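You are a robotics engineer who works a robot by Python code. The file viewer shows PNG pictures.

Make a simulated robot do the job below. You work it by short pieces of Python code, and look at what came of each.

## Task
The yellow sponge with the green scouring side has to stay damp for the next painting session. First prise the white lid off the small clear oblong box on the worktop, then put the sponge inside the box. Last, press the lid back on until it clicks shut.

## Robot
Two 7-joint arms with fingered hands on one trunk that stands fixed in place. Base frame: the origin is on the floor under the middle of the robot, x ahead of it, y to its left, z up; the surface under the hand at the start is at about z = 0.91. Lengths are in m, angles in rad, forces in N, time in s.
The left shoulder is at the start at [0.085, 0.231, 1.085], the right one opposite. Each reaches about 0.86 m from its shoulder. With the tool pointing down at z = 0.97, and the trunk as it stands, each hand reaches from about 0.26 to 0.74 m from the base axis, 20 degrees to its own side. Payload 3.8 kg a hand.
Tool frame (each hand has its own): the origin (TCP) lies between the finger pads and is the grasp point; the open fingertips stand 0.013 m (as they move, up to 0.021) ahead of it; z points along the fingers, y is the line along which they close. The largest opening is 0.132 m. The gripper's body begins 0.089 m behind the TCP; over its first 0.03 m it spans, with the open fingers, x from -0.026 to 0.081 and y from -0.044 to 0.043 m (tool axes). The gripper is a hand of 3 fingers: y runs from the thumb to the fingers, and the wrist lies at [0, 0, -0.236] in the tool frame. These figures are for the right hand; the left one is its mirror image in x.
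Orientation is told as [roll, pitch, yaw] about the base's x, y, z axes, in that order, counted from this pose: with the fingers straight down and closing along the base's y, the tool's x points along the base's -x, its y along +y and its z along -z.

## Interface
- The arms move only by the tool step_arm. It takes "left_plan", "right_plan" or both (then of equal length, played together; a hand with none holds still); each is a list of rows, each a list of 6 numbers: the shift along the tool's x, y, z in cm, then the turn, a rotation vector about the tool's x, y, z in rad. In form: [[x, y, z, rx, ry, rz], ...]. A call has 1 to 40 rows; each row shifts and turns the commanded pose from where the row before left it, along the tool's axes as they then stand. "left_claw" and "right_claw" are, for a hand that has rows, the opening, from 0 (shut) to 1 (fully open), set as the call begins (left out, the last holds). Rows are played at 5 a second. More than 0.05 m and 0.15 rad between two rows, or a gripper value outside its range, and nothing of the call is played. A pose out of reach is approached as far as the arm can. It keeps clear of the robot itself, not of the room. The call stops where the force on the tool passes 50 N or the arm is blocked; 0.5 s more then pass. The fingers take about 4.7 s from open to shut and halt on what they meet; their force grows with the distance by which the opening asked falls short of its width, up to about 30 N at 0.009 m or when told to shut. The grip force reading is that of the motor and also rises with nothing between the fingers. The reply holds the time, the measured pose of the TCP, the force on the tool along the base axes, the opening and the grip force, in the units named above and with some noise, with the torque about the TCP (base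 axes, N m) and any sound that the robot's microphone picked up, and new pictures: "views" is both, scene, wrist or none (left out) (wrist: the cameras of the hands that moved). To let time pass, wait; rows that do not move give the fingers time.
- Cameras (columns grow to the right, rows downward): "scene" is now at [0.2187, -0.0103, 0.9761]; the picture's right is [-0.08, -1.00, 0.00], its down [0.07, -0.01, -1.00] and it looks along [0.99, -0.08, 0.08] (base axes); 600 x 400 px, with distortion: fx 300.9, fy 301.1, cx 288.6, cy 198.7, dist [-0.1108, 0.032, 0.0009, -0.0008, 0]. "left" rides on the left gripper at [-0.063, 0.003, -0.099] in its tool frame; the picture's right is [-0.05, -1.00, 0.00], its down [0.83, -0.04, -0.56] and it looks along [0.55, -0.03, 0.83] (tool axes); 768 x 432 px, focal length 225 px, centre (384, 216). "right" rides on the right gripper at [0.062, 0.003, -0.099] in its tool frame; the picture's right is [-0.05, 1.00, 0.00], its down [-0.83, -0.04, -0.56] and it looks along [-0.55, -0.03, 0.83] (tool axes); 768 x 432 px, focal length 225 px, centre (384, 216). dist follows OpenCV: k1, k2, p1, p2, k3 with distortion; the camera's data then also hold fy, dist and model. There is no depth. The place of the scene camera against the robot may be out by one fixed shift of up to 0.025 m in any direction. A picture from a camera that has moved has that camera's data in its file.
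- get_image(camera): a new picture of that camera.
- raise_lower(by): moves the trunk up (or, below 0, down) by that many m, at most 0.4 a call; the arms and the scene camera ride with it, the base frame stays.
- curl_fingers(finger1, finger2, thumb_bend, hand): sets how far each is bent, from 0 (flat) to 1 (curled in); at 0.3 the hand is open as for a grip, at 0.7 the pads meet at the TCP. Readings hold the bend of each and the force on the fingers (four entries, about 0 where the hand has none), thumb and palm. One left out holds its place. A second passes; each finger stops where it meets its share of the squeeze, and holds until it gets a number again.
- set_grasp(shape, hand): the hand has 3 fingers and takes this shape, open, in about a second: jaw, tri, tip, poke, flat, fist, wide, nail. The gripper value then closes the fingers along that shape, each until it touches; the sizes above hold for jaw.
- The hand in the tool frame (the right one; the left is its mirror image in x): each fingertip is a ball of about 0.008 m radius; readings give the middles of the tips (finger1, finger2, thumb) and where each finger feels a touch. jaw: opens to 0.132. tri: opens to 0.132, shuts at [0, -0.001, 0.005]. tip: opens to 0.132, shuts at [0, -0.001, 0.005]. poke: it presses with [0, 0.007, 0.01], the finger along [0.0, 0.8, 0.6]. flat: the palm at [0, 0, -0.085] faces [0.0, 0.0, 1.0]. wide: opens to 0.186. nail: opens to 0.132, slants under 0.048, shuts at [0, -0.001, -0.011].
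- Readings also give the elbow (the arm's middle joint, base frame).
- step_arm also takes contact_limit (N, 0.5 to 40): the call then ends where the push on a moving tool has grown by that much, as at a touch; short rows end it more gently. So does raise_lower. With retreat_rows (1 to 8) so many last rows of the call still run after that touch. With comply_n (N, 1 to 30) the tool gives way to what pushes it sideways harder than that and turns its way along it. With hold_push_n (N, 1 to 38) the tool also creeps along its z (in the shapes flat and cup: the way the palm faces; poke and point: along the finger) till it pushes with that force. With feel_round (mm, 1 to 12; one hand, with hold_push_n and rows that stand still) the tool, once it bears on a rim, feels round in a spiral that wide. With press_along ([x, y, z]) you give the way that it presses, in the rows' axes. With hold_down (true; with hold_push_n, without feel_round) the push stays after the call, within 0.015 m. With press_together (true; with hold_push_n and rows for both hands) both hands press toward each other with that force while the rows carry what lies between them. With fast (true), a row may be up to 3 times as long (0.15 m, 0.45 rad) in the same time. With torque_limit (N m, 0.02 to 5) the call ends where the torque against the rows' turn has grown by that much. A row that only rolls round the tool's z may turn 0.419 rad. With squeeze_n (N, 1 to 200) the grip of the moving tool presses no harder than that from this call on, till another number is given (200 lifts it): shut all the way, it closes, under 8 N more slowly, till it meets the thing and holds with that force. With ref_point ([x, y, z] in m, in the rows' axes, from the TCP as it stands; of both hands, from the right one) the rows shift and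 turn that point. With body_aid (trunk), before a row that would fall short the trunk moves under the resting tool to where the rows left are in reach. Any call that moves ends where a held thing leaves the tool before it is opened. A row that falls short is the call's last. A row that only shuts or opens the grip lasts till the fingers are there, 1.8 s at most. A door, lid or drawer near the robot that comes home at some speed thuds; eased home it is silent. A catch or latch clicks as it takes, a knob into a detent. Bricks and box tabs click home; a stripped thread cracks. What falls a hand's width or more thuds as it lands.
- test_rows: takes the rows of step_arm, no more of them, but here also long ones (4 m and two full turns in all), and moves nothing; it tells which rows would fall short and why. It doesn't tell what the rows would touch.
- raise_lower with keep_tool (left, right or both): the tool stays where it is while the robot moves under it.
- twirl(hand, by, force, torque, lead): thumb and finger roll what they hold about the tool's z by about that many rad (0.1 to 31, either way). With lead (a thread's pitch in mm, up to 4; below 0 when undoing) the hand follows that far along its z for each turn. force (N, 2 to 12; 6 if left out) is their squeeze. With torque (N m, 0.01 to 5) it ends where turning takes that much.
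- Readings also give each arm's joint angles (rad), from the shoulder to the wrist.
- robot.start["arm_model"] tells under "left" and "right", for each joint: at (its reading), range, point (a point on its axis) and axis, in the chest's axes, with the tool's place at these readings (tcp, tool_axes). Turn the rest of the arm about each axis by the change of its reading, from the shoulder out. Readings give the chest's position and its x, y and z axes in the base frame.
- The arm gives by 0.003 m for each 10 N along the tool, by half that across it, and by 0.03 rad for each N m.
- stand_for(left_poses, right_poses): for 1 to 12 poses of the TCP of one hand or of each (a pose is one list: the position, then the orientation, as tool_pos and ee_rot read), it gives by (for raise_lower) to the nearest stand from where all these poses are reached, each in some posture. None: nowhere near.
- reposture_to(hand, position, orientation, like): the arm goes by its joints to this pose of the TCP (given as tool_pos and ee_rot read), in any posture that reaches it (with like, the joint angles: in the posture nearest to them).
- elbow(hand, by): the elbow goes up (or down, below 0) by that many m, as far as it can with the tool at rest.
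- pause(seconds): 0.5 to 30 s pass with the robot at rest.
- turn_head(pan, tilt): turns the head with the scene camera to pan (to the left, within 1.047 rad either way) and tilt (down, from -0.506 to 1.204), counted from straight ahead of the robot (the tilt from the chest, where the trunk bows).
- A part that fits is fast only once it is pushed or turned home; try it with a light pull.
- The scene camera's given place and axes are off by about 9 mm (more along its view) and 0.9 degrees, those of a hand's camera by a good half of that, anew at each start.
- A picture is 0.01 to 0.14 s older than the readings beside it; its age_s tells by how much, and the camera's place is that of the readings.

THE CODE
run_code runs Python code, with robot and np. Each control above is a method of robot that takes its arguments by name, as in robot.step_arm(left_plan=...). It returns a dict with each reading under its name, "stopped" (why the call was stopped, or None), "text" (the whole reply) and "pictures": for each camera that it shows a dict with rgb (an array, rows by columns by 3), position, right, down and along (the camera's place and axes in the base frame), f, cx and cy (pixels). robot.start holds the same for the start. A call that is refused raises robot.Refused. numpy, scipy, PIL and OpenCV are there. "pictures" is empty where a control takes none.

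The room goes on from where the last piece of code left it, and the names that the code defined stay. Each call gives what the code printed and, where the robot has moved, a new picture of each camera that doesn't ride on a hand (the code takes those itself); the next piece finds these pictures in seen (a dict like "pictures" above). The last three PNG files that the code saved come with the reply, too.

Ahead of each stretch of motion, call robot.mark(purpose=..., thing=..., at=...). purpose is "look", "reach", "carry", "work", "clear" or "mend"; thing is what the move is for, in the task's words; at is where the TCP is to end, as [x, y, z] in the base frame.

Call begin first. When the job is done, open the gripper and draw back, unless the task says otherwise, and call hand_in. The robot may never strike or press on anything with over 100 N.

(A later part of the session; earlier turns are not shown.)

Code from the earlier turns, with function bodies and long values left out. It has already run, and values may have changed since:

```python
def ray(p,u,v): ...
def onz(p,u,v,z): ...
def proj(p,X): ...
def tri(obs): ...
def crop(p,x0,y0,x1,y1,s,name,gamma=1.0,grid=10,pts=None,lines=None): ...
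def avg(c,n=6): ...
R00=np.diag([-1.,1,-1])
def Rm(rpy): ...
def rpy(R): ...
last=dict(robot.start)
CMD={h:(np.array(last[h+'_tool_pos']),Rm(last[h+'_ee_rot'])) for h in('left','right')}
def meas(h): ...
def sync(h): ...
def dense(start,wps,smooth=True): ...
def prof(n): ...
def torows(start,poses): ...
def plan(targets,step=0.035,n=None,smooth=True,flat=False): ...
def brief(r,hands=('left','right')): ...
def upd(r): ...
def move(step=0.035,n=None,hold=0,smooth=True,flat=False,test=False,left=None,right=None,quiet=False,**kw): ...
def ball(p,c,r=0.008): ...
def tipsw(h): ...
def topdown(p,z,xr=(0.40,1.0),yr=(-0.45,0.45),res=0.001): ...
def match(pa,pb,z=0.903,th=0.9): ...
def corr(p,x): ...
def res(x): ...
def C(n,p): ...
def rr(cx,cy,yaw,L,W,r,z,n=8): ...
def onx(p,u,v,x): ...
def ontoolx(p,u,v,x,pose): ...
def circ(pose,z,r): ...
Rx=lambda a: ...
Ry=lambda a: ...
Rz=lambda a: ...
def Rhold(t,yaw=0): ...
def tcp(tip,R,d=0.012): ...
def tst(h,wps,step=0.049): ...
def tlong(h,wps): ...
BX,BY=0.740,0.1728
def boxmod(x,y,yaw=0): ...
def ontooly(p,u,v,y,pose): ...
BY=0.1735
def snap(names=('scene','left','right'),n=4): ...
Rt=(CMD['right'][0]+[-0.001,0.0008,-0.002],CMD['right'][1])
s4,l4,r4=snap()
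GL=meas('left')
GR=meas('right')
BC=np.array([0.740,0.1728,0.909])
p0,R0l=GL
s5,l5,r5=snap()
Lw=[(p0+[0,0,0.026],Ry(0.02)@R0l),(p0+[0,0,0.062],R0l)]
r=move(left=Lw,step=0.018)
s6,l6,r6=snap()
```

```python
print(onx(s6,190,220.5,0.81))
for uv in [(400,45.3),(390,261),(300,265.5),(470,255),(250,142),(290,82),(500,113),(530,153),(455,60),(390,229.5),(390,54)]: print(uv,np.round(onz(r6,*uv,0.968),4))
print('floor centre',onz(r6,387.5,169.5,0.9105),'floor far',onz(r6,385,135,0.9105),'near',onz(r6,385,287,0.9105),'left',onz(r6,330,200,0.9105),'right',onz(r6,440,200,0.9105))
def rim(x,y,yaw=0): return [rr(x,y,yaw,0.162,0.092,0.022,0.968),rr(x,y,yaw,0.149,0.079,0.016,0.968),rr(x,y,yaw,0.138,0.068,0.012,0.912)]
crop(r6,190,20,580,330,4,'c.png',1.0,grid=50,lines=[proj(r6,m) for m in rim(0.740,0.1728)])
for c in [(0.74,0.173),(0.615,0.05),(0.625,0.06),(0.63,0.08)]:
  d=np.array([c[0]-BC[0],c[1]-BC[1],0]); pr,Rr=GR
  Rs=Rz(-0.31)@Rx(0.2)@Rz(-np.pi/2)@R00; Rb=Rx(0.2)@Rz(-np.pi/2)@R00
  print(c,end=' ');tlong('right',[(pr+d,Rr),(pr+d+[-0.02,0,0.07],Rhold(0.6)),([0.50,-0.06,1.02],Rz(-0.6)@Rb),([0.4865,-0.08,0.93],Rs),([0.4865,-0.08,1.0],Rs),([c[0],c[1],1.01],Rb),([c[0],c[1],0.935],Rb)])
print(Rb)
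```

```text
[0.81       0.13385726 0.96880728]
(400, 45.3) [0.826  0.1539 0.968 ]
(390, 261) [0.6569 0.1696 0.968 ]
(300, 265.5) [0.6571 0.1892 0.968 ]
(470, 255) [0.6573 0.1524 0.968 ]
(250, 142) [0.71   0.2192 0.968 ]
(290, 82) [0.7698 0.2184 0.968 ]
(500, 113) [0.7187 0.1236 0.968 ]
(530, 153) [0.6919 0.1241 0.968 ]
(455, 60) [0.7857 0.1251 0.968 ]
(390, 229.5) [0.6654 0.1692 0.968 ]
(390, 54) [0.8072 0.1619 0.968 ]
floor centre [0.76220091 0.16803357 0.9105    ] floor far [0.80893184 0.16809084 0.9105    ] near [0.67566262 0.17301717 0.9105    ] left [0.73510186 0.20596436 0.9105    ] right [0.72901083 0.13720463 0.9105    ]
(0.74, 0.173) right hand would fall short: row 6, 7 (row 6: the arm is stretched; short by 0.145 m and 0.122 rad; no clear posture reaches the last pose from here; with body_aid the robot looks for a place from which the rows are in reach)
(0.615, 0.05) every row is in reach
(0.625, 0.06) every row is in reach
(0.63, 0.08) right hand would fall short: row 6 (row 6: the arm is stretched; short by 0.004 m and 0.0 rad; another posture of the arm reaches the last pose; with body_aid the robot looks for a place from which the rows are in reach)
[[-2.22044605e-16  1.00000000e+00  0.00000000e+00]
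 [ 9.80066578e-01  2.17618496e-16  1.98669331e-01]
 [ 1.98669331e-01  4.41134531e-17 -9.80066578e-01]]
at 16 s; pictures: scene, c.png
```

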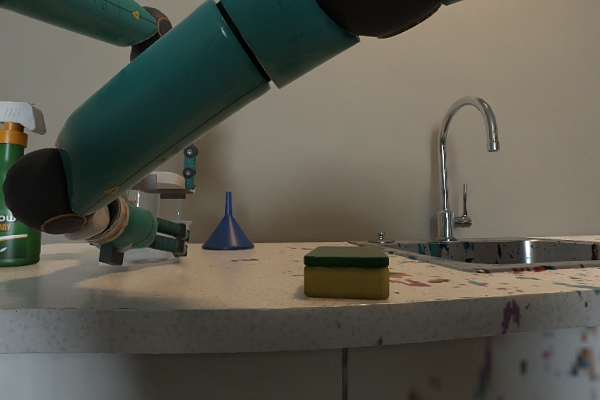

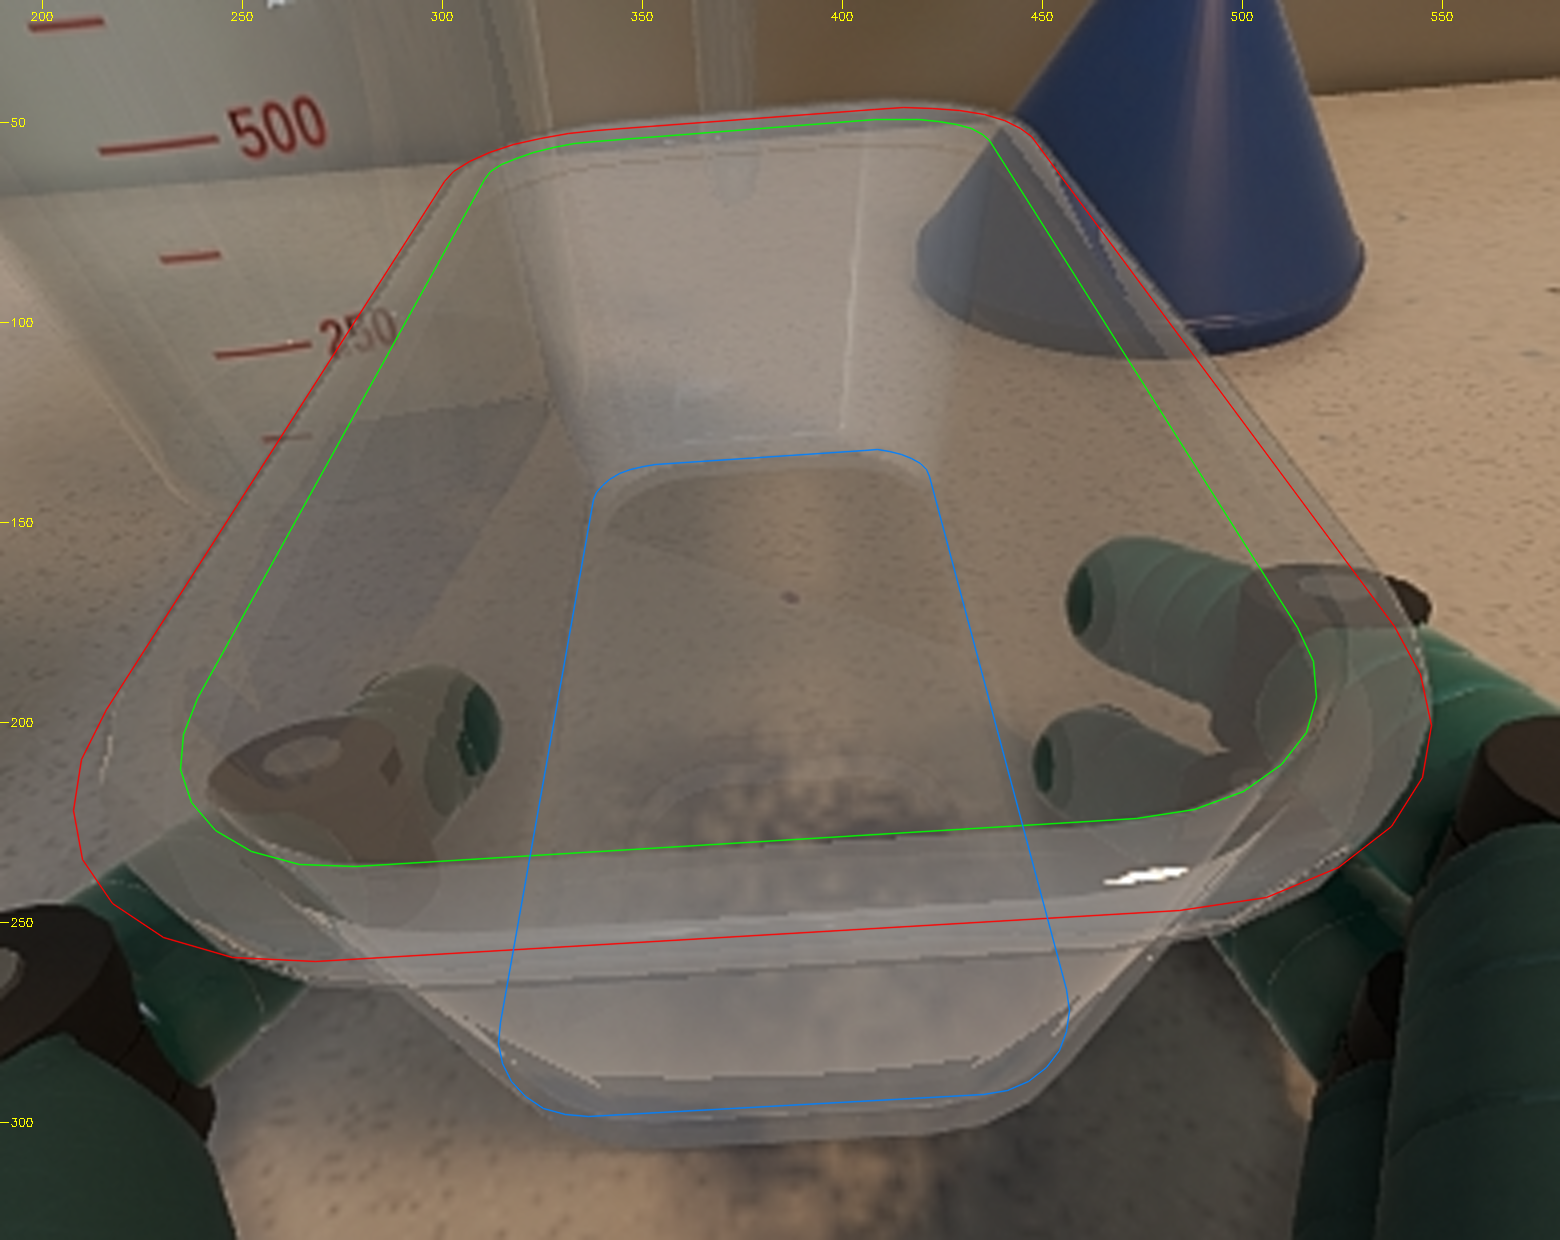

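```python
sync('right'); pr,Rr=CMD['right']
WC=np.array([0.620,0.055,0.909]); d=WC-BC
Rw=[(pr+d*0.1+[-0.004,0.004,0.008],Rr),(pr+d*0.88+[0,0,0.008],Rr),(pr+d+[0,0,0.0003],Rr)]
move(right=Rw,step=0.022,test=True)
robot.mark(purpose='carry',thing='small clear oblong box, into reach for the sponge',at=list(Rw[-1][0]))
r=move(right=Rw,step=0.022)
print(r['right_elbow'],r['right_joint angles'])
s7,l7,r7=snap()
crop(l7,0,0,768,432,2,'b.png',0.9,grid=50,lines=[proj(l7,m) for m in rim(*WC[:2])])
crop(r7,0,0,768,432,2,'c.png',0.9,grid=50,lines=[proj(r7,m) for m in rim(*WC[:2])])
```

```text
11 rows: every row is in reach
right fingertips at the last pose, as now bent (base frame): [[0.597, 0.009, 0.944], [0.59, 0.011, 0.92], [0.593, 0.097, 0.932]]
t 18.4 stopped: None
  left pos [0.726, 0.1726, 1.0341] rot [0.003, -0.273, -0.001] F [-0.1, -0.1, -0.1] M [0.02, 0.01, 0.02] w 0.0889 gf 24.9 ff [12.5, 12.7, 0.0, 0.0, 25.2, 0.0]
  right pos [0.5883, 0.0531, 0.9331] rot [-0.01, 1.3, 3.131] F [0.3, 0.0, -0.5] M [-0.03, 0.01, 0.0] w 0.0688 gf 25.5 ff [12.9, 12.2, 0.1, 0.1, 25.1, 0.1]
   left_touch : [[-0.0115, 0.0474, 0.0051], [0.0119, 0.0468, 0.0052], [-0.0003, -0.05, 0.0]]
   right_touch : [[0.0123, 0.0395, 0.0051], [-0.0119, 0.038, 0.0047], [0.0, -0.0372, 0.0039]]
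   right joints allow a turn about the tool's z of : [2.618, -4.189]
[0.3754, -0.153, 1.2083] [2.536, 0.377, -2.086, 1.92, -2.491, 1.503, 0.852]
at 18 s; pictures: scene, b.png, c.png
```

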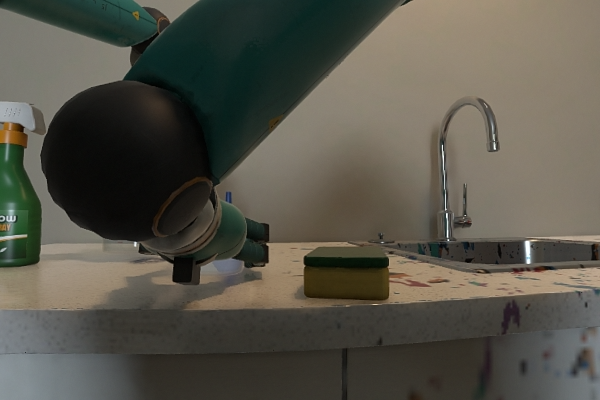

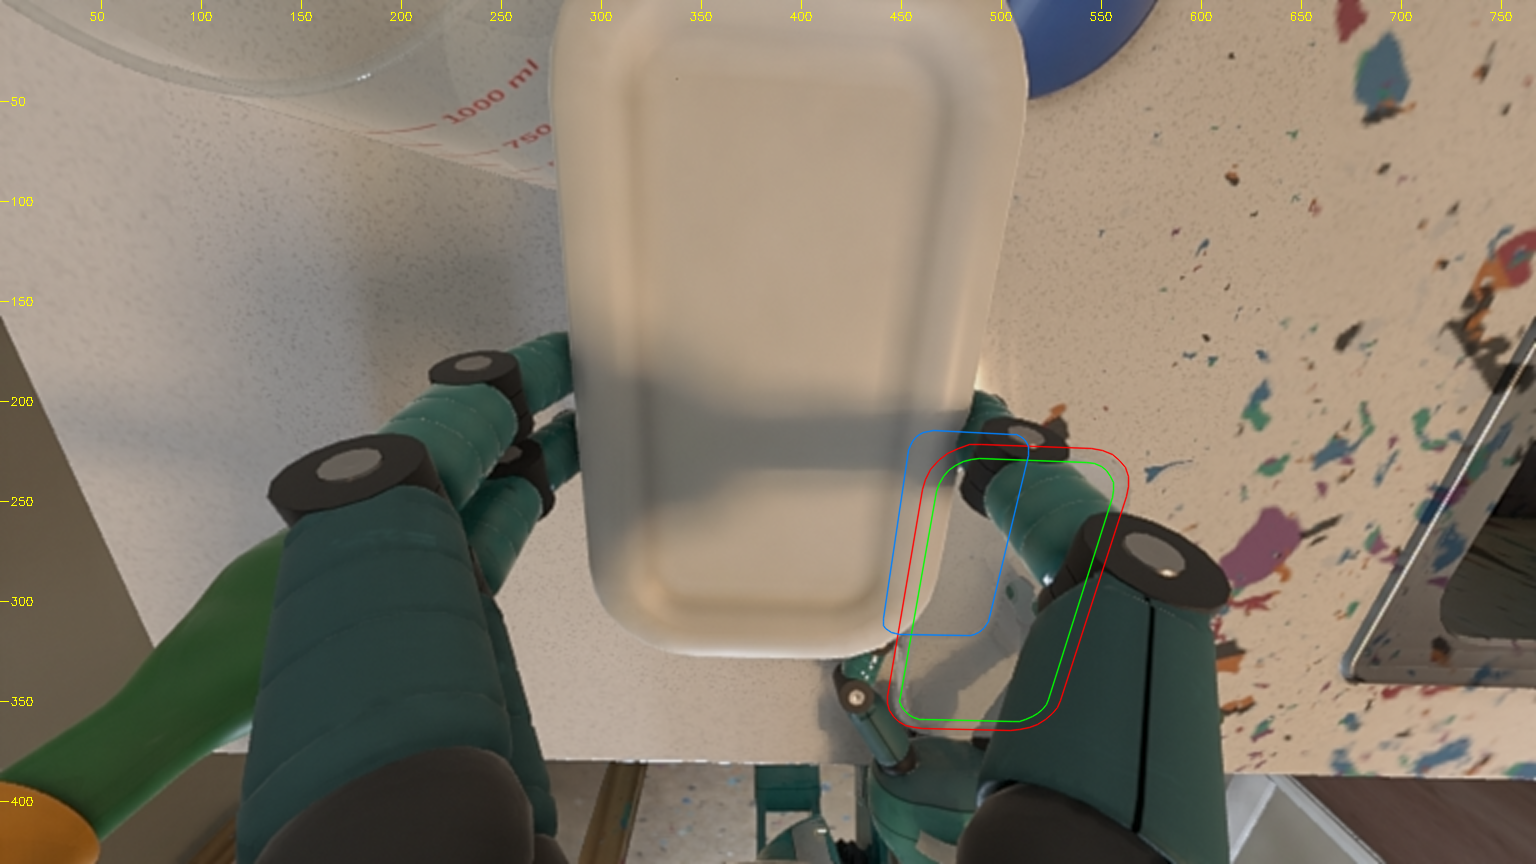

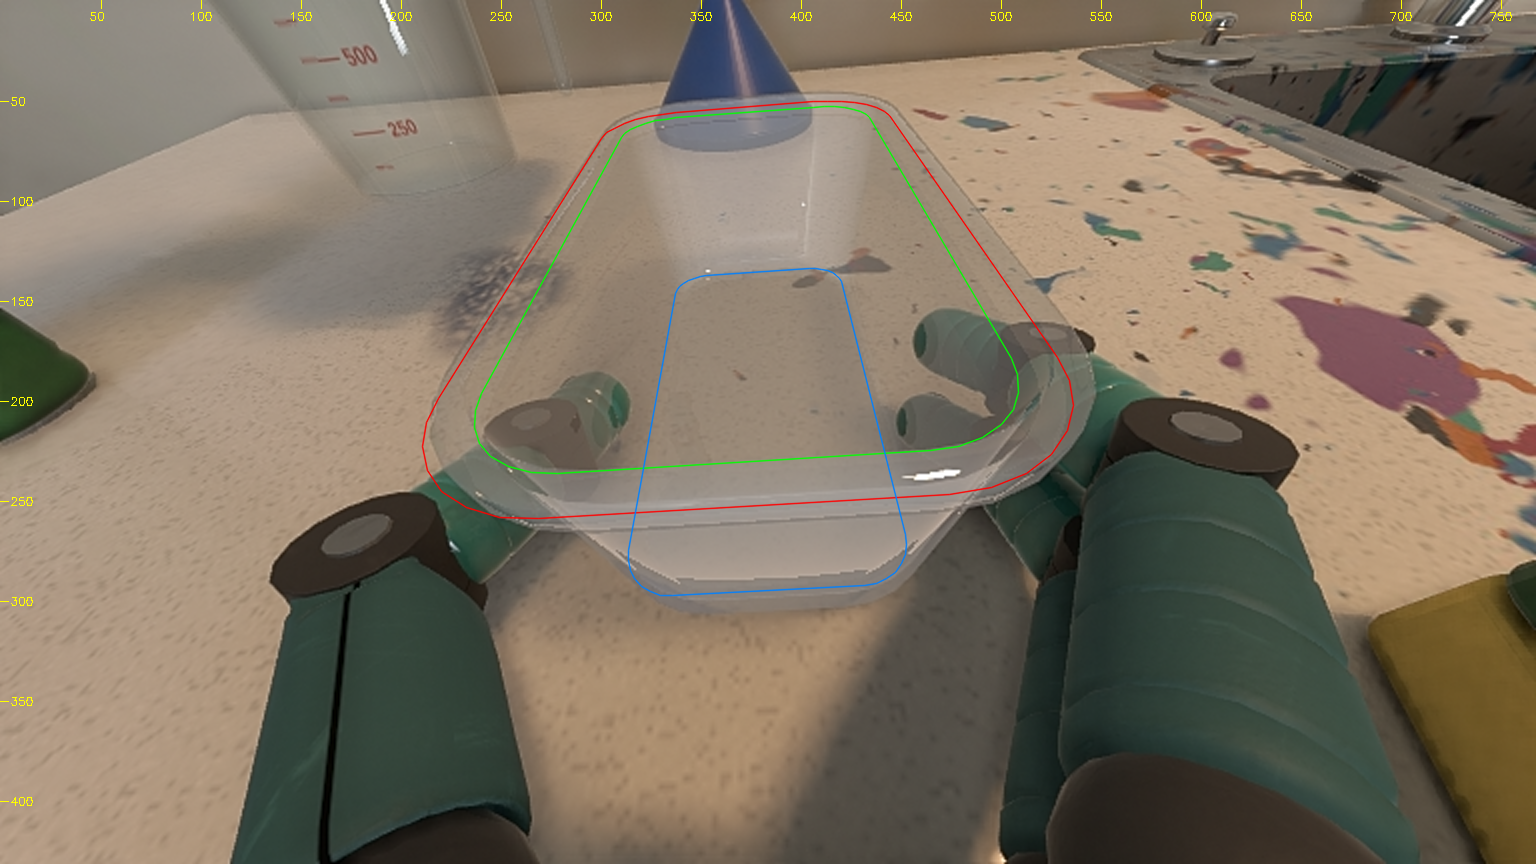

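```python
sync('right'); pr,Rr=CMD['right']
robot.mark(purpose='clear',thing='small clear oblong box',at=list(pr))
r=move(right=(pr+[0,0,-0.0008],Rr),n=1,hold=7,right_claw=0.92)
sync('right'); pr,Rr=CMD['right']
SP=np.array([0.4865,-0.080]); SYAW=-0.31
Rb=Rx(0.2)@Rz(-np.pi/2)@R00; Rs=Rz(SYAW)@Rb
Rw=[(pr+[-0.018,0,0.03],Rhold(0.36)),(pr+[-0.03,0,0.078],Rhold(0.6)),([0.51,-0.05,1.025],Rz(-0.75)@Rx(0.3)@Ry(-0.1)@Rz(-np.pi/2)@R00),(tcp([SP[0],SP[1],0.975],Rs,0.005),Rs)]
l,fp,fr=dense(CMD['right'],Rw)
for t in np.linspace(0,l,14): print(np.round(np.array(last['right_fingertips'])@fr(t).as_matrix().T+fp(t),3).tolist())
move(right=Rw,test=True)
r7b=C('right',avg('right'))
crop(r7b,0,0,768,432,2,'c.png',0.9,grid=50,lines=[proj(r7b,m) for m in rim(*WC[:2])])
```

```text
t 21.4 stopped: None
  left pos [0.7259, 0.1726, 1.0342] rot [0.003, -0.273, -0.001] F [-0.2, 0.8, -0.8] M [0.02, 0.01, -0.01] w 0.0889 gf 24.8 ff [12.5, 12.7, 0.0, 0.0, 25.2, 0.0]
  right pos [0.5887, 0.0536, 0.9329] rot [-0.007, 1.299, 3.134] F [1.1, -0.6, -0.4] M [-0.01, 0.0, 0.01] w 0.1206 gf 0.0 ff [0.1, 0.0, 0.0, 0.1, 0.1, 0.0]
   left_mean force : [-0.1, -0.04, -0.2]
   left_touch : [[-0.0126, 0.0469, 0.0056], [0.0122, 0.0473, 0.005], [0.0004, -0.0499, 0.0005]]
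   right_mean force : [0.22, -0.08, 0.02]
   right joints allow a turn about the tool's z of : [2.618, -4.189]
[[0.597, -0.015, 0.943], [0.591, -0.015, 0.92], [0.593, 0.123, 0.932]]
[[0.579, -0.015, 0.977], [0.57, -0.015, 0.954], [0.573, 0.123, 0.966]]
[[0.573, -0.015, 1.01], [0.561, -0.015, 0.988], [0.566, 0.123, 0.999]]
[[0.57, -0.015, 1.021], [0.556, -0.016, 1.002], [0.556, 0.122, 1.009]]
[[0.571, -0.021, 1.027], [0.555, -0.024, 1.009], [0.541, 0.114, 1.01]]
[[0.571, -0.031, 1.031], [0.555, -0.037, 1.014], [0.527, 0.098, 1.01]]
[[0.572, -0.045, 1.033], [0.555, -0.053, 1.018], [0.512, 0.078, 1.011]]
[[0.572, -0.06, 1.034], [0.554, -0.071, 1.021], [0.498, 0.055, 1.012]]
[[0.571, -0.074, 1.034], [0.554, -0.087, 1.023], [0.484, 0.031, 1.012]]
[[0.569, -0.085, 1.032], [0.553, -0.1, 1.023], [0.47, 0.01, 1.014]]
[[0.567, -0.09, 1.029], [0.552, -0.107, 1.022], [0.457, -0.008, 1.014]]
[[0.565, -0.091, 1.017], [0.552, -0.11, 1.011], [0.444, -0.025, 1.006]]
[[0.561, -0.091, 0.999], [0.551, -0.112, 0.993], [0.431, -0.042, 0.992]]
[[0.556, -0.089, 0.978], [0.548, -0.112, 0.972], [0.421, -0.059, 0.976]]
18 rows: every row is in reach
right fingertips at the last pose, as now bent (base frame): [[0.557, -0.089, 0.978], [0.548, -0.112, 0.973], [0.421, -0.059, 0.977]]
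at 21 s; pictures: scene, c.png
```

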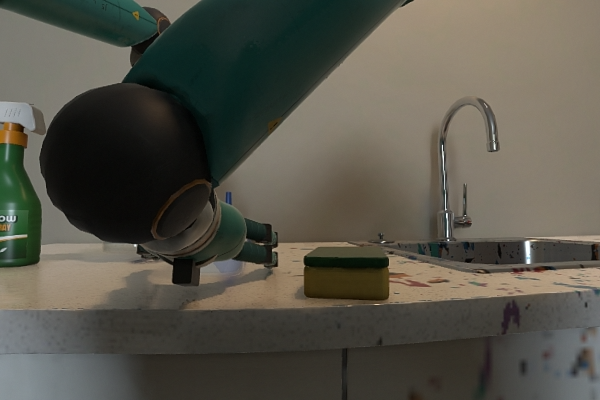

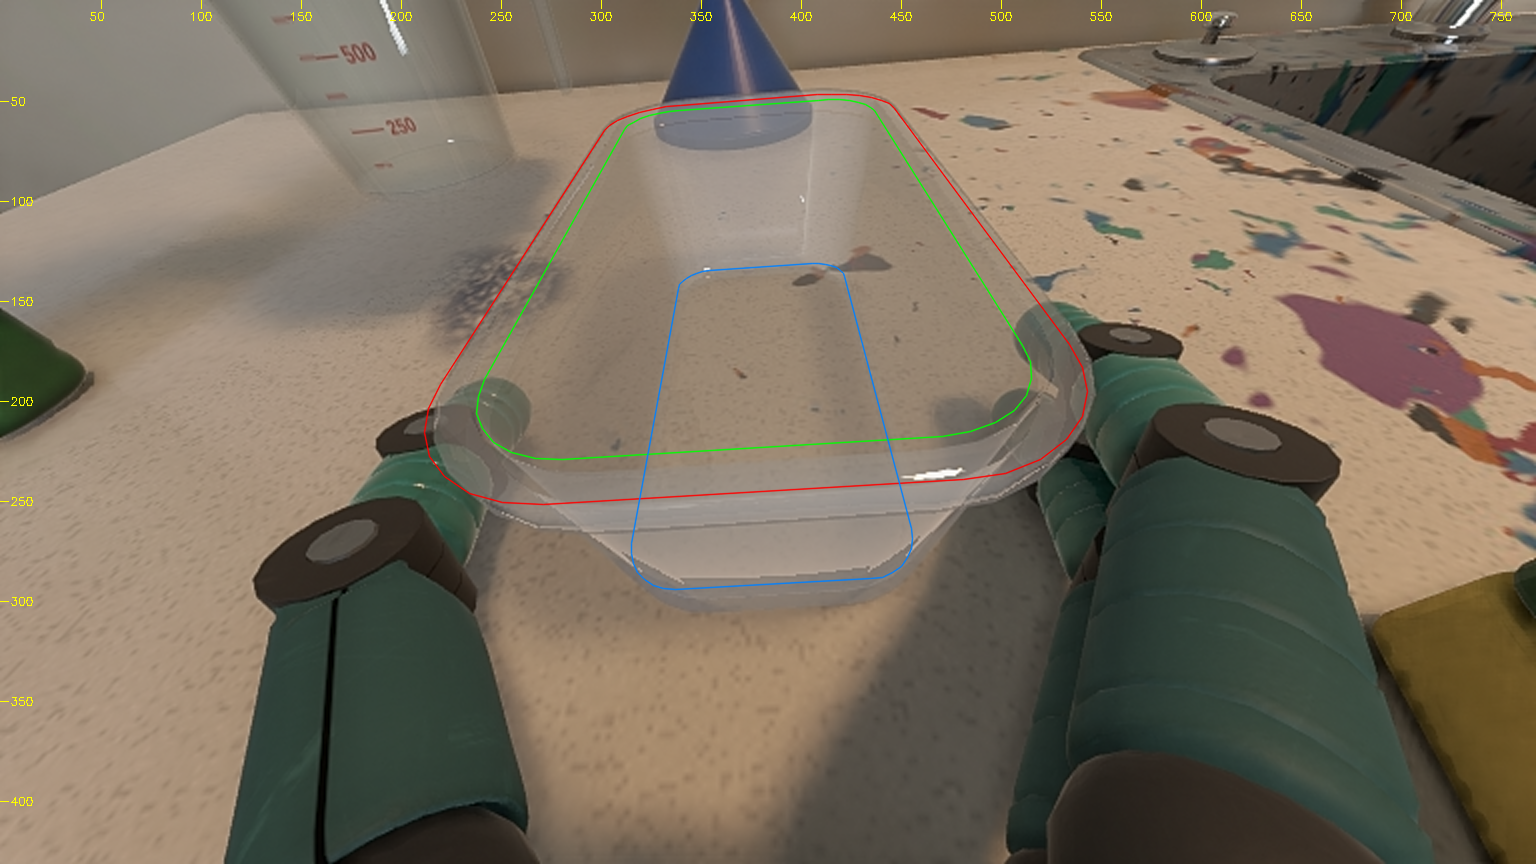

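```python
robot.mark(purpose='reach',thing='yellow sponge',at=[SP[0],SP[1],0.935])
r=move(right=Rw)
print(r['right_elbow'],r['right_joint angles'])
def avg(c,n=6):
    ps=[robot.get_image(camera=c)['pictures'][c] for i in range(n)]
    p=dict(ps[-1]); p['rgb']=np.mean([q['rgb'].astype(np.float32) for q in ps],0)
    for k in('position','right','down','along'): p[k]=np.mean([q[k] for q in ps],0)
    p['sd']=np.std([q['position'] for q in ps],0)
    return p
s8,l8,r8=snap(n=6); print(r8['sd'],s8['sd'])
spm=lambda x,y,yaw,z=0.909:[rr(x,y,yaw,0.095,0.0645,0.007,z+0.030),rr(x,y,yaw,0.095,0.0645,0.007,z+0.002)]
crop(s8,150,150,420,320,5,'a.png',0.8,grid=20,lines=[proj(s8,m) for m in rim(*WC[:2])])
crop(r8,0,0,768,432,2,'c.png',0.9,grid=50,lines=[proj(r8,m) for m in spm(*SP,SYAW)+rim(*WC[:2])])
```

```text
t 25.3 stopped: None
  left pos [0.726, 0.1726, 1.0342] rot [0.003, -0.273, -0.001] F [0.3, 1.1, -0.2] M [-0.02, 0.0, 0.01] w 0.0889 gf 24.8 ff [12.5, 12.7, 0.1, 0.1, 25.2, 0.1]
  right pos [0.4874, -0.0806, 0.9793] rot [0.001, 0.2, -1.877] F [-0.2, -0.3, 0.7] M [-0.01, 0.0, 0.0] w 0.1206 gf 0.0 ff [0.0, 0.1, 0.0, 0.0, 0.0, 0.0]
   left_touch : [[-0.0121, 0.0473, 0.0052], [0.0128, 0.047, 0.005], [0.0002, -0.0503, 0.0011]]
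   right joints allow a turn about the tool's z of : [4.887, -1.396]
[0.3379, -0.3936, 1.2091] [2.402, 1.145, -1.548, 1.854, -1.134, 1.335, -1.644]
[0. 0. 0.] [0.00000000e+00 1.73472348e-18 0.00000000e+00]
at 25 s; pictures: scene, a.png, c.png
```

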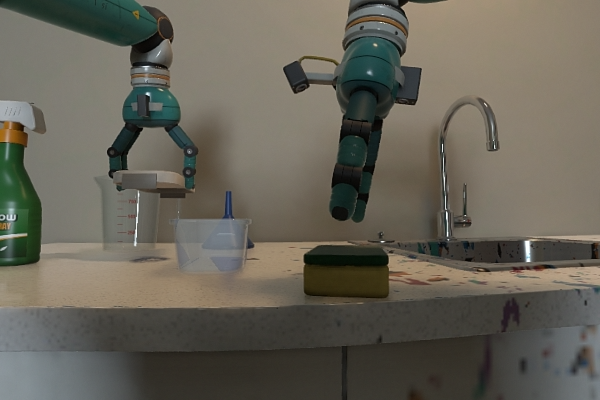

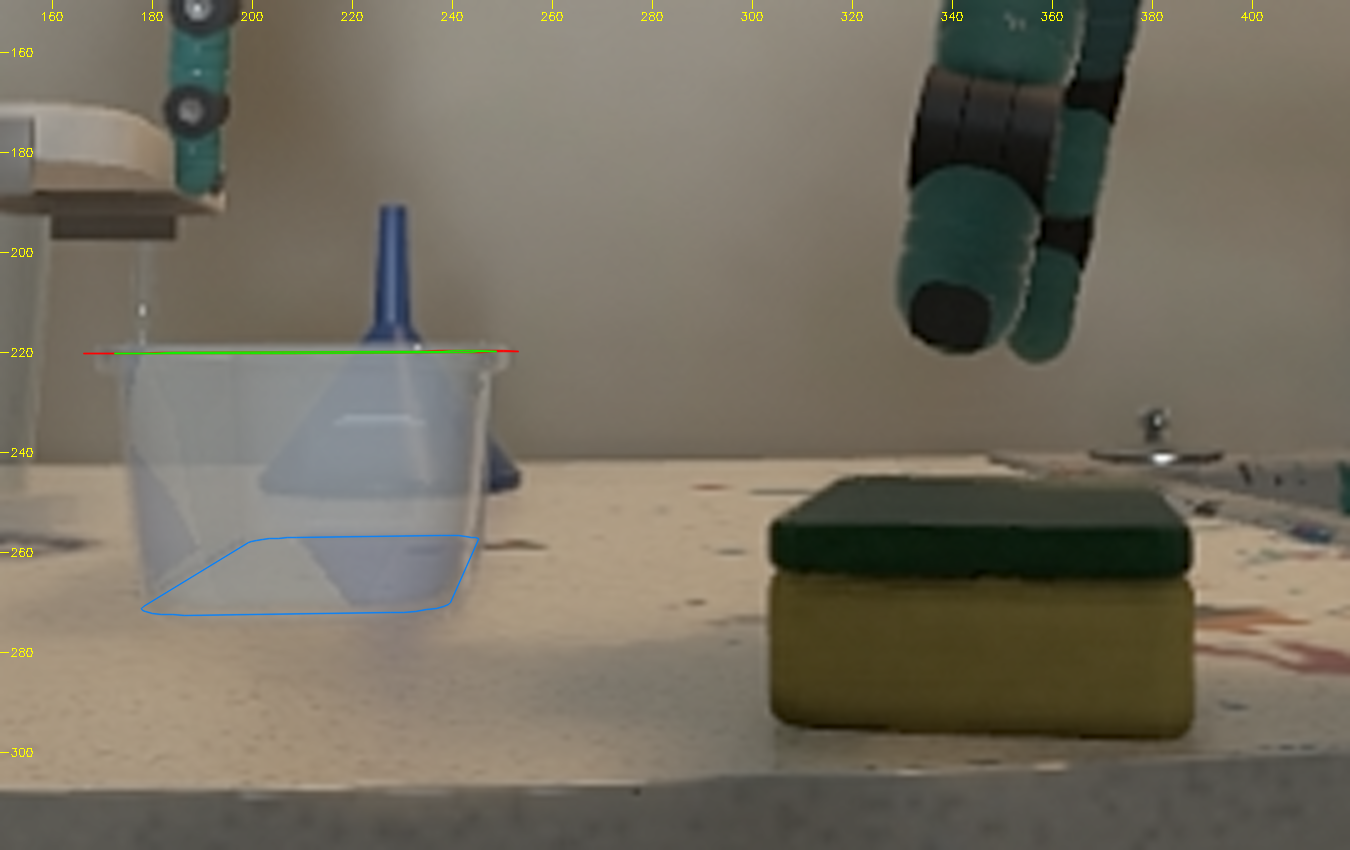

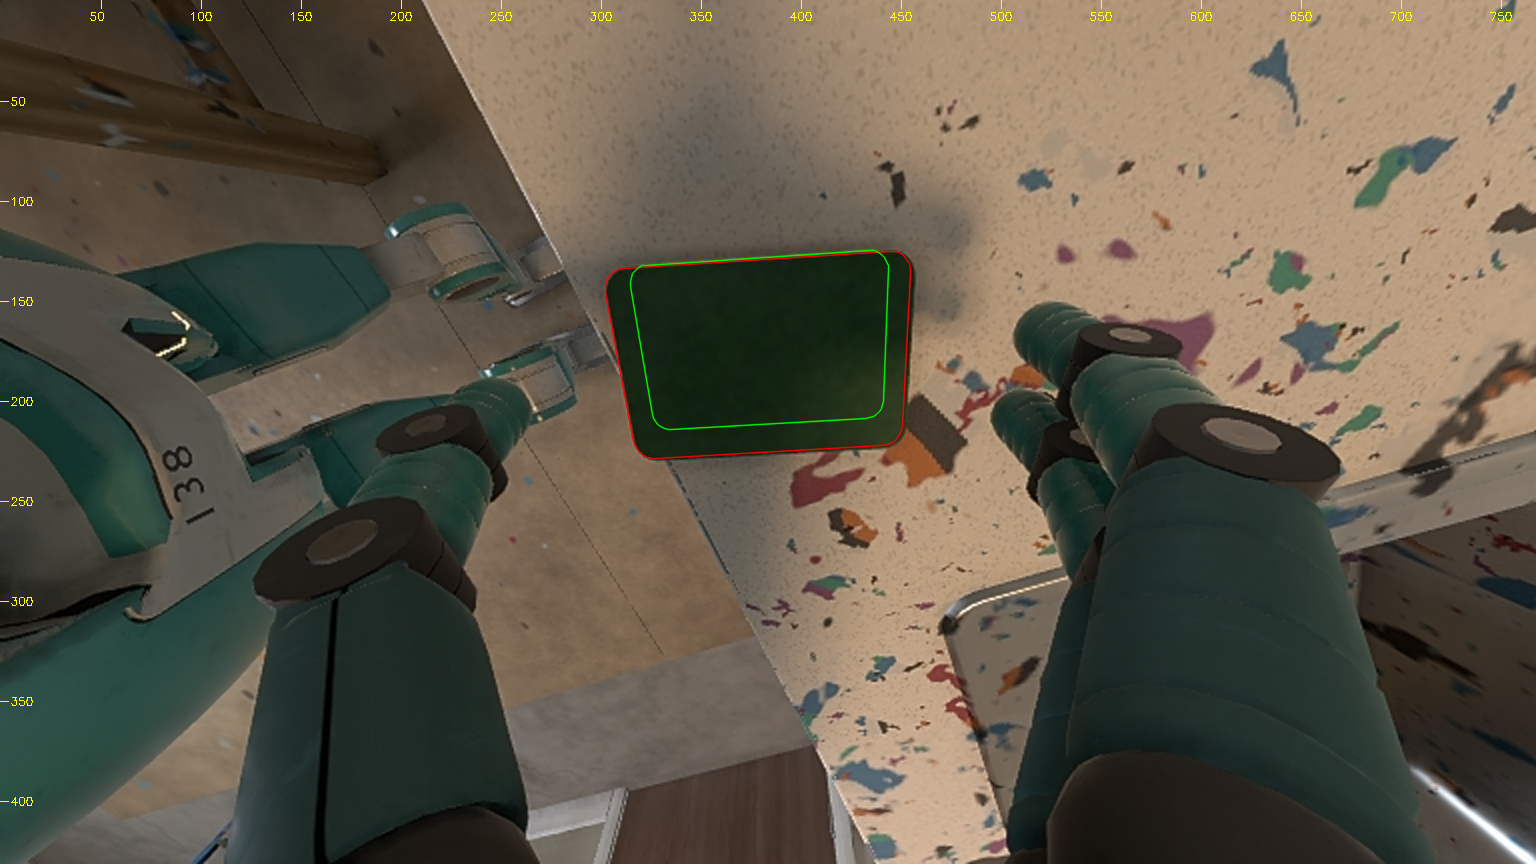

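```python
sync('right')
g=np.r_[SP+0.002*np.array([-np.sin(SYAW),np.cos(SYAW)])+0.0005*np.array([np.cos(SYAW),np.sin(SYAW)]),0.931]
robot.mark(purpose='reach',thing='yellow sponge',at=list(tcp(g,Rs,0.005)))
r=move(right=(tcp(g,Rs,0.005),Rs),step=0.018,right_claw=0.84,quiet=True)
r=move(right=CMD['right'],n=1,hold=5,right_claw=0.0,squeeze_n=8)
print(r['right_fingertips'])
s9,l9,r9=snap()
crop(s9,150,150,420,320,5,'a.png',0.8,grid=20)
crop(r9,0,0,768,432,2,'c.png',0.7,grid=50,lines=[proj(r9,m) for m in spm(*SP,SYAW)])
```

```text
t 30.5 stopped: None
  left pos [0.7258, 0.1727, 1.0342] rot [0.003, -0.273, -0.001] F [0.4, -0.1, 0.1] M [-0.01, 0.04, 0.0] w 0.0889 gf 25.1 ff [12.5, 12.7, 0.1, 0.0, 25.1, 0.1]
  right pos [0.4868, -0.0784, 0.938] rot [-0.004, 0.202, -1.88] F [0.2, 0.6, 2.6] M [0.03, 0.03, 0.0] w 0.0573 gf 7.5 ff [0.1, 0.0, 0.0, 0.0, 0.2, 0.0]
   left_mean force : [0.02, 0.09, -0.34]
   left_touch : [[-0.0123, 0.0475, 0.0053], [0.0118, 0.0473, 0.0046], [0.0003, -0.0501, 0.0007]]
   right_mean force : [-0.08, 0.09, 0.91]
   right joints allow a turn about the tool's z of : [5.061, -1.396]
[[0.012, 0.0338, 0.0047], [-0.0125, 0.0362, 0.0047], [0.0009, -0.0397, 0.0037]]
at 30 s; pictures: scene, a.png, c.png
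```

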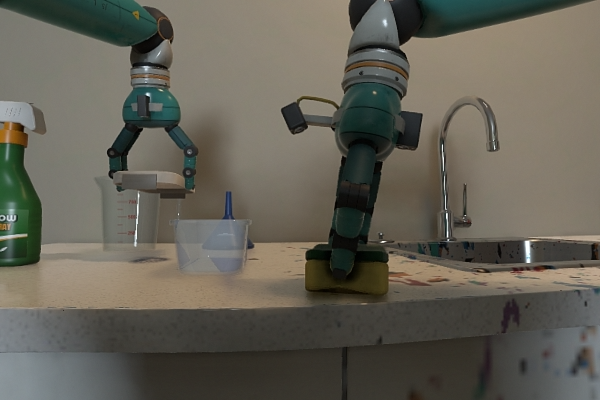

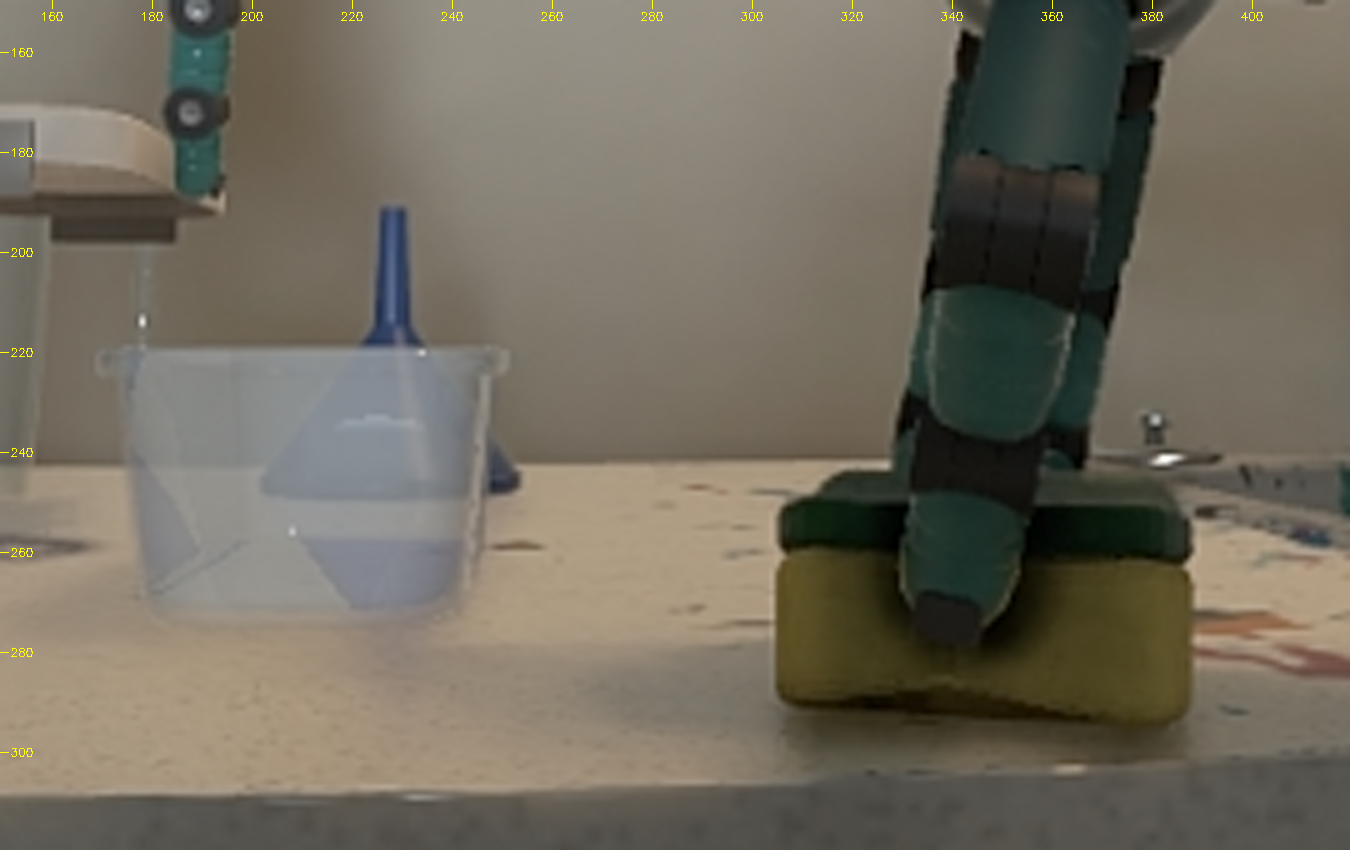

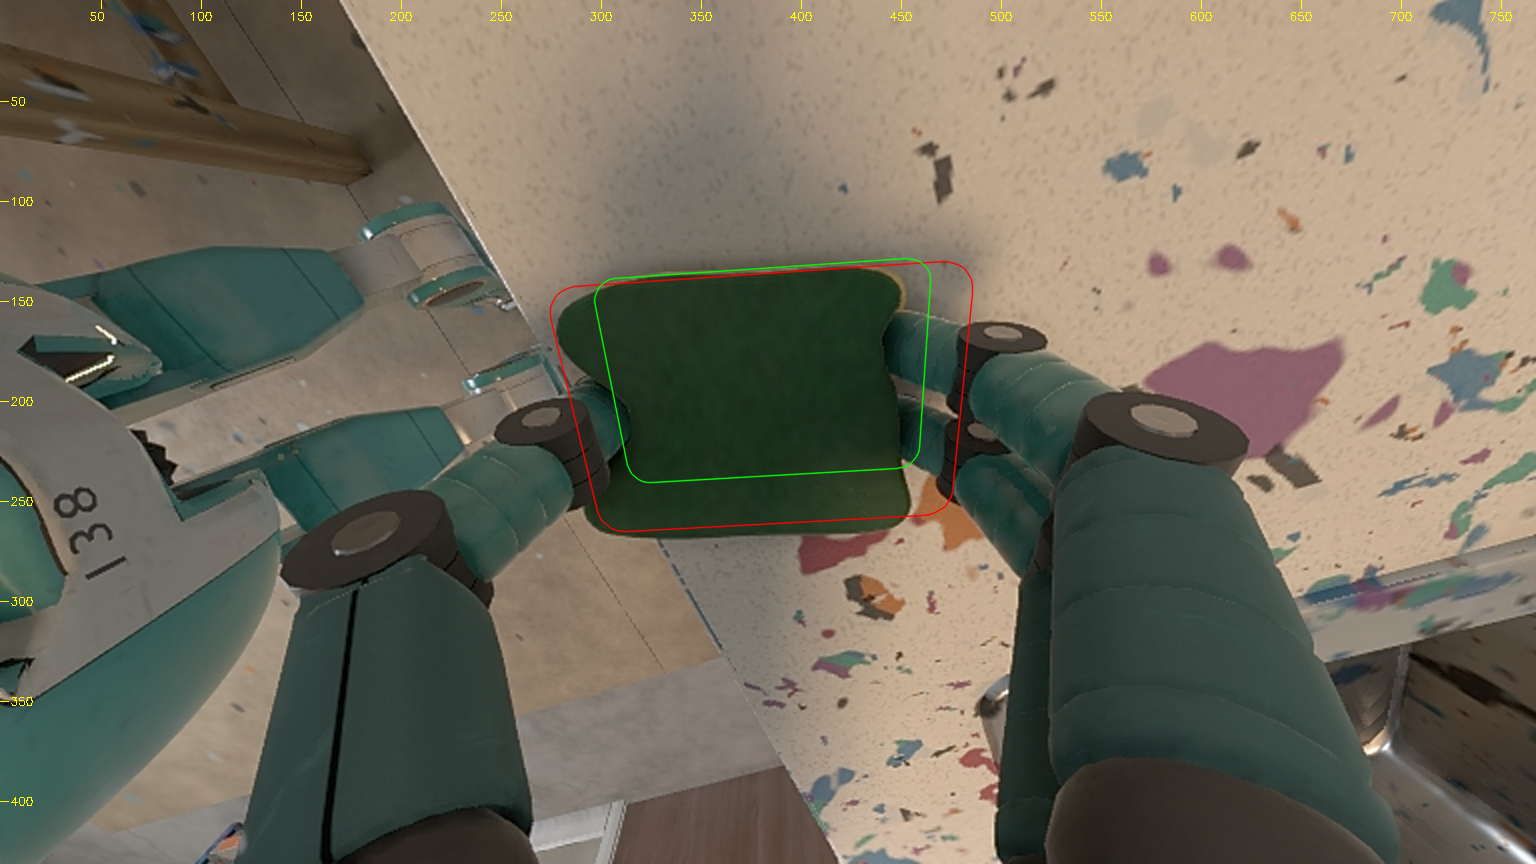

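```python
sync('right'); pr,Rr=CMD['right']
WC=np.array([0.6205,0.0542,0.909])
Rw=[(pr+[0.008,0.008,0.055],Rz(-0.28)@Rb),(tcp([0.55,-0.015,1.018],Rb,0.005),Rz(-0.15)@Rb),(tcp([WC[0],WC[1]+0.002,1.005],Rb,0.005),Rb)]
move(right=Rw,test=True,step=0.028)
robot.mark(purpose='carry',thing='yellow sponge',at=list(tcp([WC[0],WC[1]+0.002,0.935],Rb,0.005)))
r=move(right=Rw,step=0.028,right_claw=0.56)
print(r['right_fingertips'],r['right_joint angles'])
s10,l10,r10=snap()
crop(s10,130,120,300,290,6,'a.png',0.8,grid=20,lines=[proj(s10,m) for m in rim(*WC[:2])])
crop(r10,0,0,768,432,2,'c.png',0.7,grid=50,lines=[proj(r10,m) for m in rim(*WC[:2])])
```

```text
11 rows: every row is in reach
right fingertips at the last pose, as now bent (base frame): [[0.655, 0.067, 1.006], [0.657, 0.043, 1.001], [0.581, 0.055, 1.004]]
t 33.1 stopped: None
  left pos [0.7259, 0.1728, 1.0342] rot [0.003, -0.273, -0.001] F [-0.3, 0.0, -1.1] M [-0.01, -0.02, -0.03] w 0.0889 gf 24.5 ff [12.5, 12.6, 0.0, 0.1, 25.3, 0.0]
  right pos [0.6206, 0.0541, 1.0093] rot [-0.001, 0.191, -1.576] F [-0.3, 0.0, -1.1] M [-0.01, 0.03, 0.03] w 0.0721 gf 0.7 ff [0.0, 0.0, 0.0, 0.0, 0.0, 0.0]
   left_touch : [[-0.012, 0.0467, 0.0048], [0.0117, 0.0472, 0.0049], [-0.0004, -0.05, 0.001]]
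   right joints allow a turn about the tool's z of : [5.585, -0.524]
[[0.0119, 0.0428, 0.0056], [-0.0119, 0.044, 0.0054], [-0.0006, -0.0444, 0.0046]] [2.388, 0.428, -1.492, 0.667, -1.101, 1.606, -2.356]
at 33 s; pictures: scene, a.png, c.png
```

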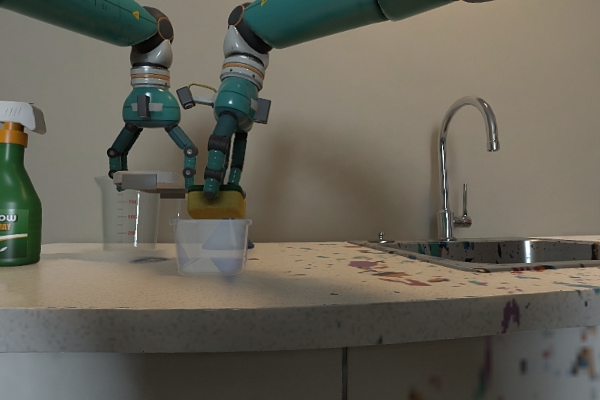

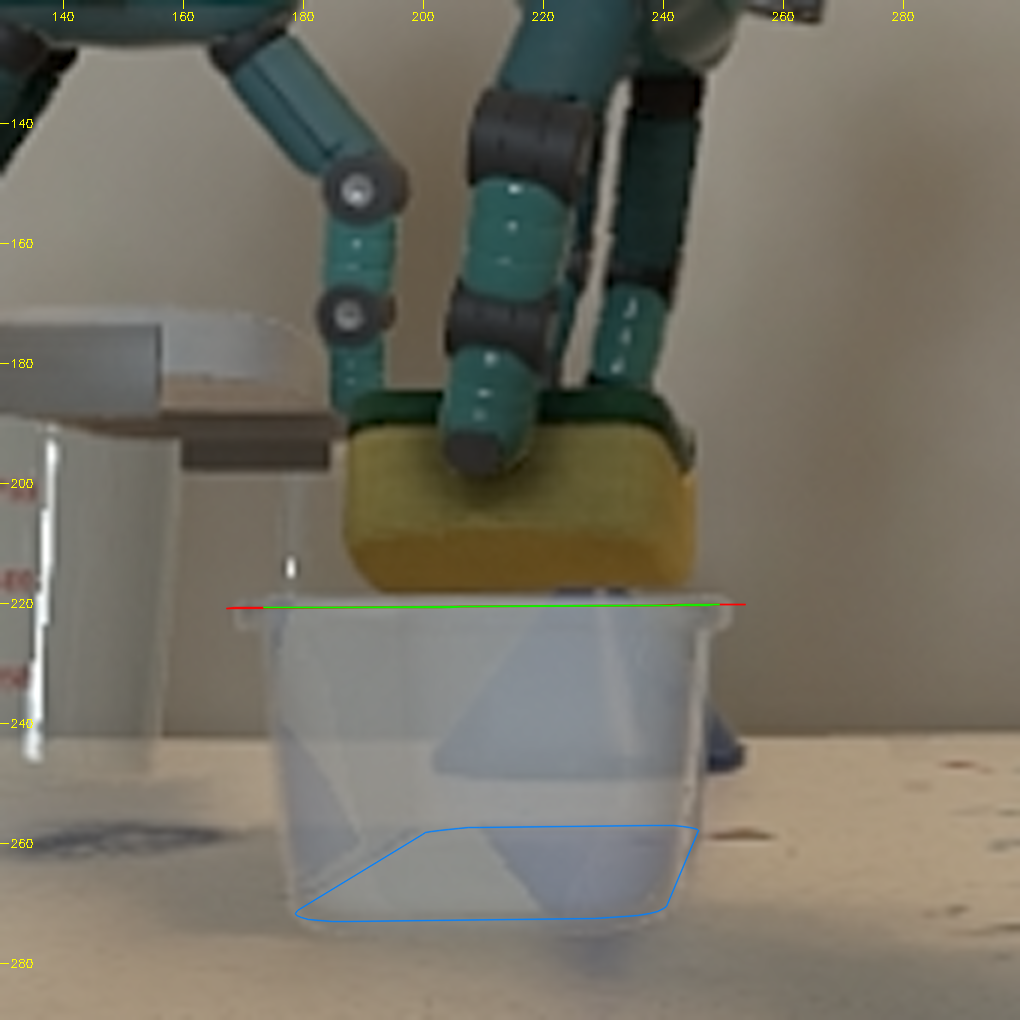

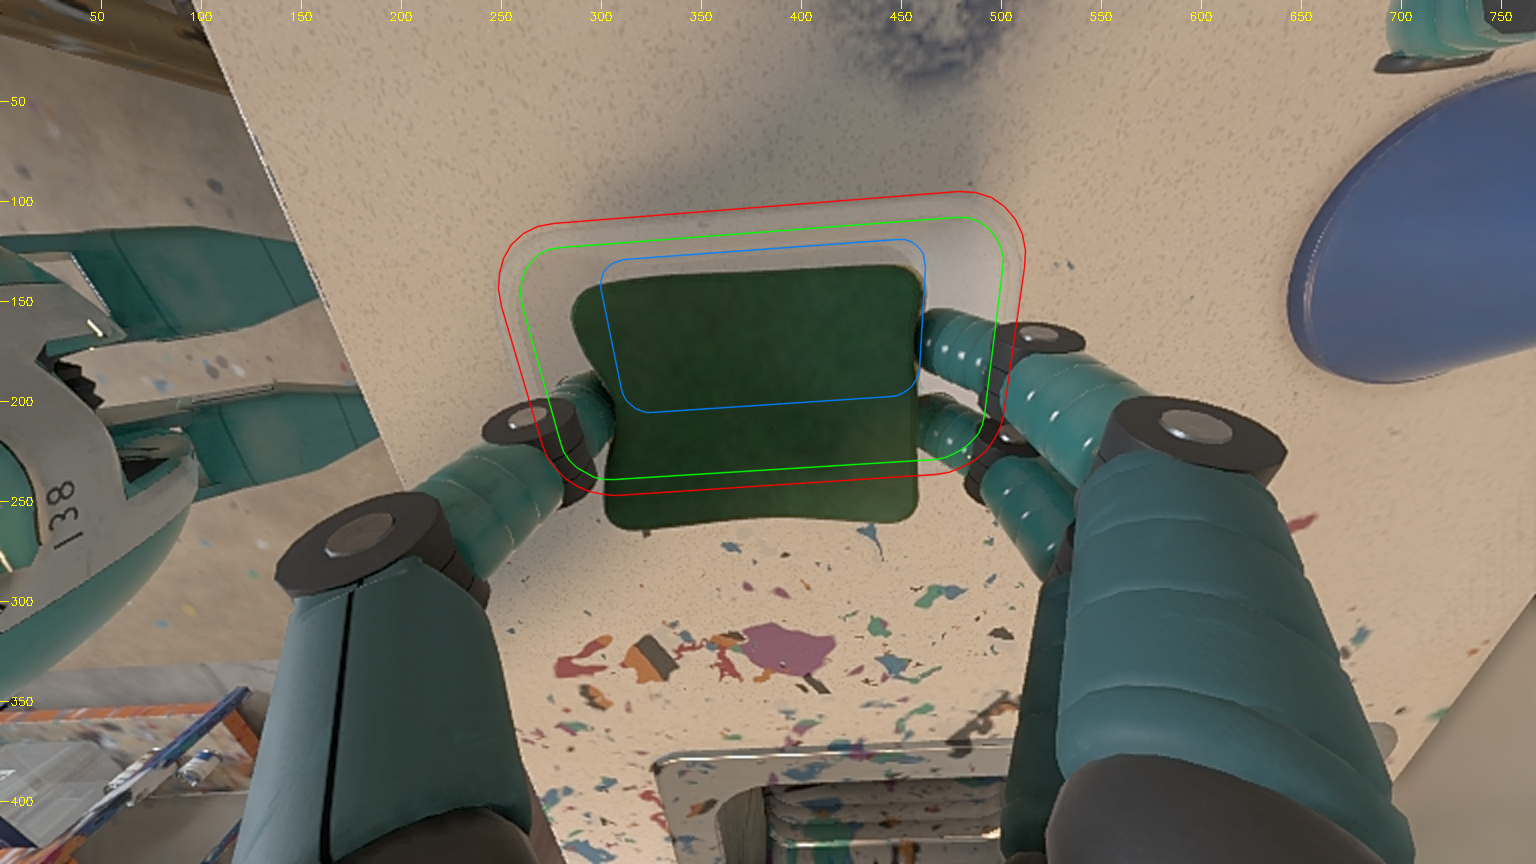

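```python
a=onz(r10,380,135,1.004);b=onz(r10,380,259,1.003)
ys=[onx(s10,187,200,0.582)[1],onx(s10,245,205,0.66)[1]]
print(a,b,ys)
dy=float(np.clip(WC[1]-0.0005-(a[1]+b[1])/2,-0.005,0.005)); print(dy)
sync('right'); pr,Rr=CMD['right']
Rw=[(pr+[0,dy,-0.015],Rb),(pr+[0,dy,-0.065],Rb)]
r=move(right=Rw,step=0.013)
s11,l11,r11=snap()
crop(s11,130,120,300,290,6,'a.png',0.8,grid=20,lines=[proj(s11,m) for m in rim(*WC[:2])])
crop(r11,0,0,768,432,2,'c.png',0.7,grid=50,lines=[proj(r11,m) for m in rim(*WC[:2])])
```

```text
[0.62196002 0.08469735 1.004     ] [0.61675494 0.01686436 1.003     ] [np.float64(0.08440150919351276), np.float64(0.02021961534839873)]
0.0029191486029901542
t 34.9 stopped: None
  left pos [0.7259, 0.1726, 1.0342] rot [0.003, -0.273, -0.001] F [-0.1, 0.3, 0.2] M [0.03, -0.02, 0.01] w 0.0889 gf 24.7 ff [12.5, 12.6, 0.1, 0.0, 25.2, 0.1]
  right pos [0.6204, 0.0561, 0.9445] rot [0.001, 0.2, -1.57] F [-0.1, 0.2, 1.9] M [0.01, 0.04, -0.02] w 0.0738 gf 0.6 ff [0.0, 0.0, 0.0, 0.1, 0.0, 0.0]
   left_touch : [[-0.0117, 0.0469, 0.0053], [0.0115, 0.0471, 0.0056], [-0.0013, -0.0505, 0.0007]]
   right joints allow a turn about the tool's z of : [5.585, -0.698]
at 35 s; pictures: scene, a.png, c.png
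```

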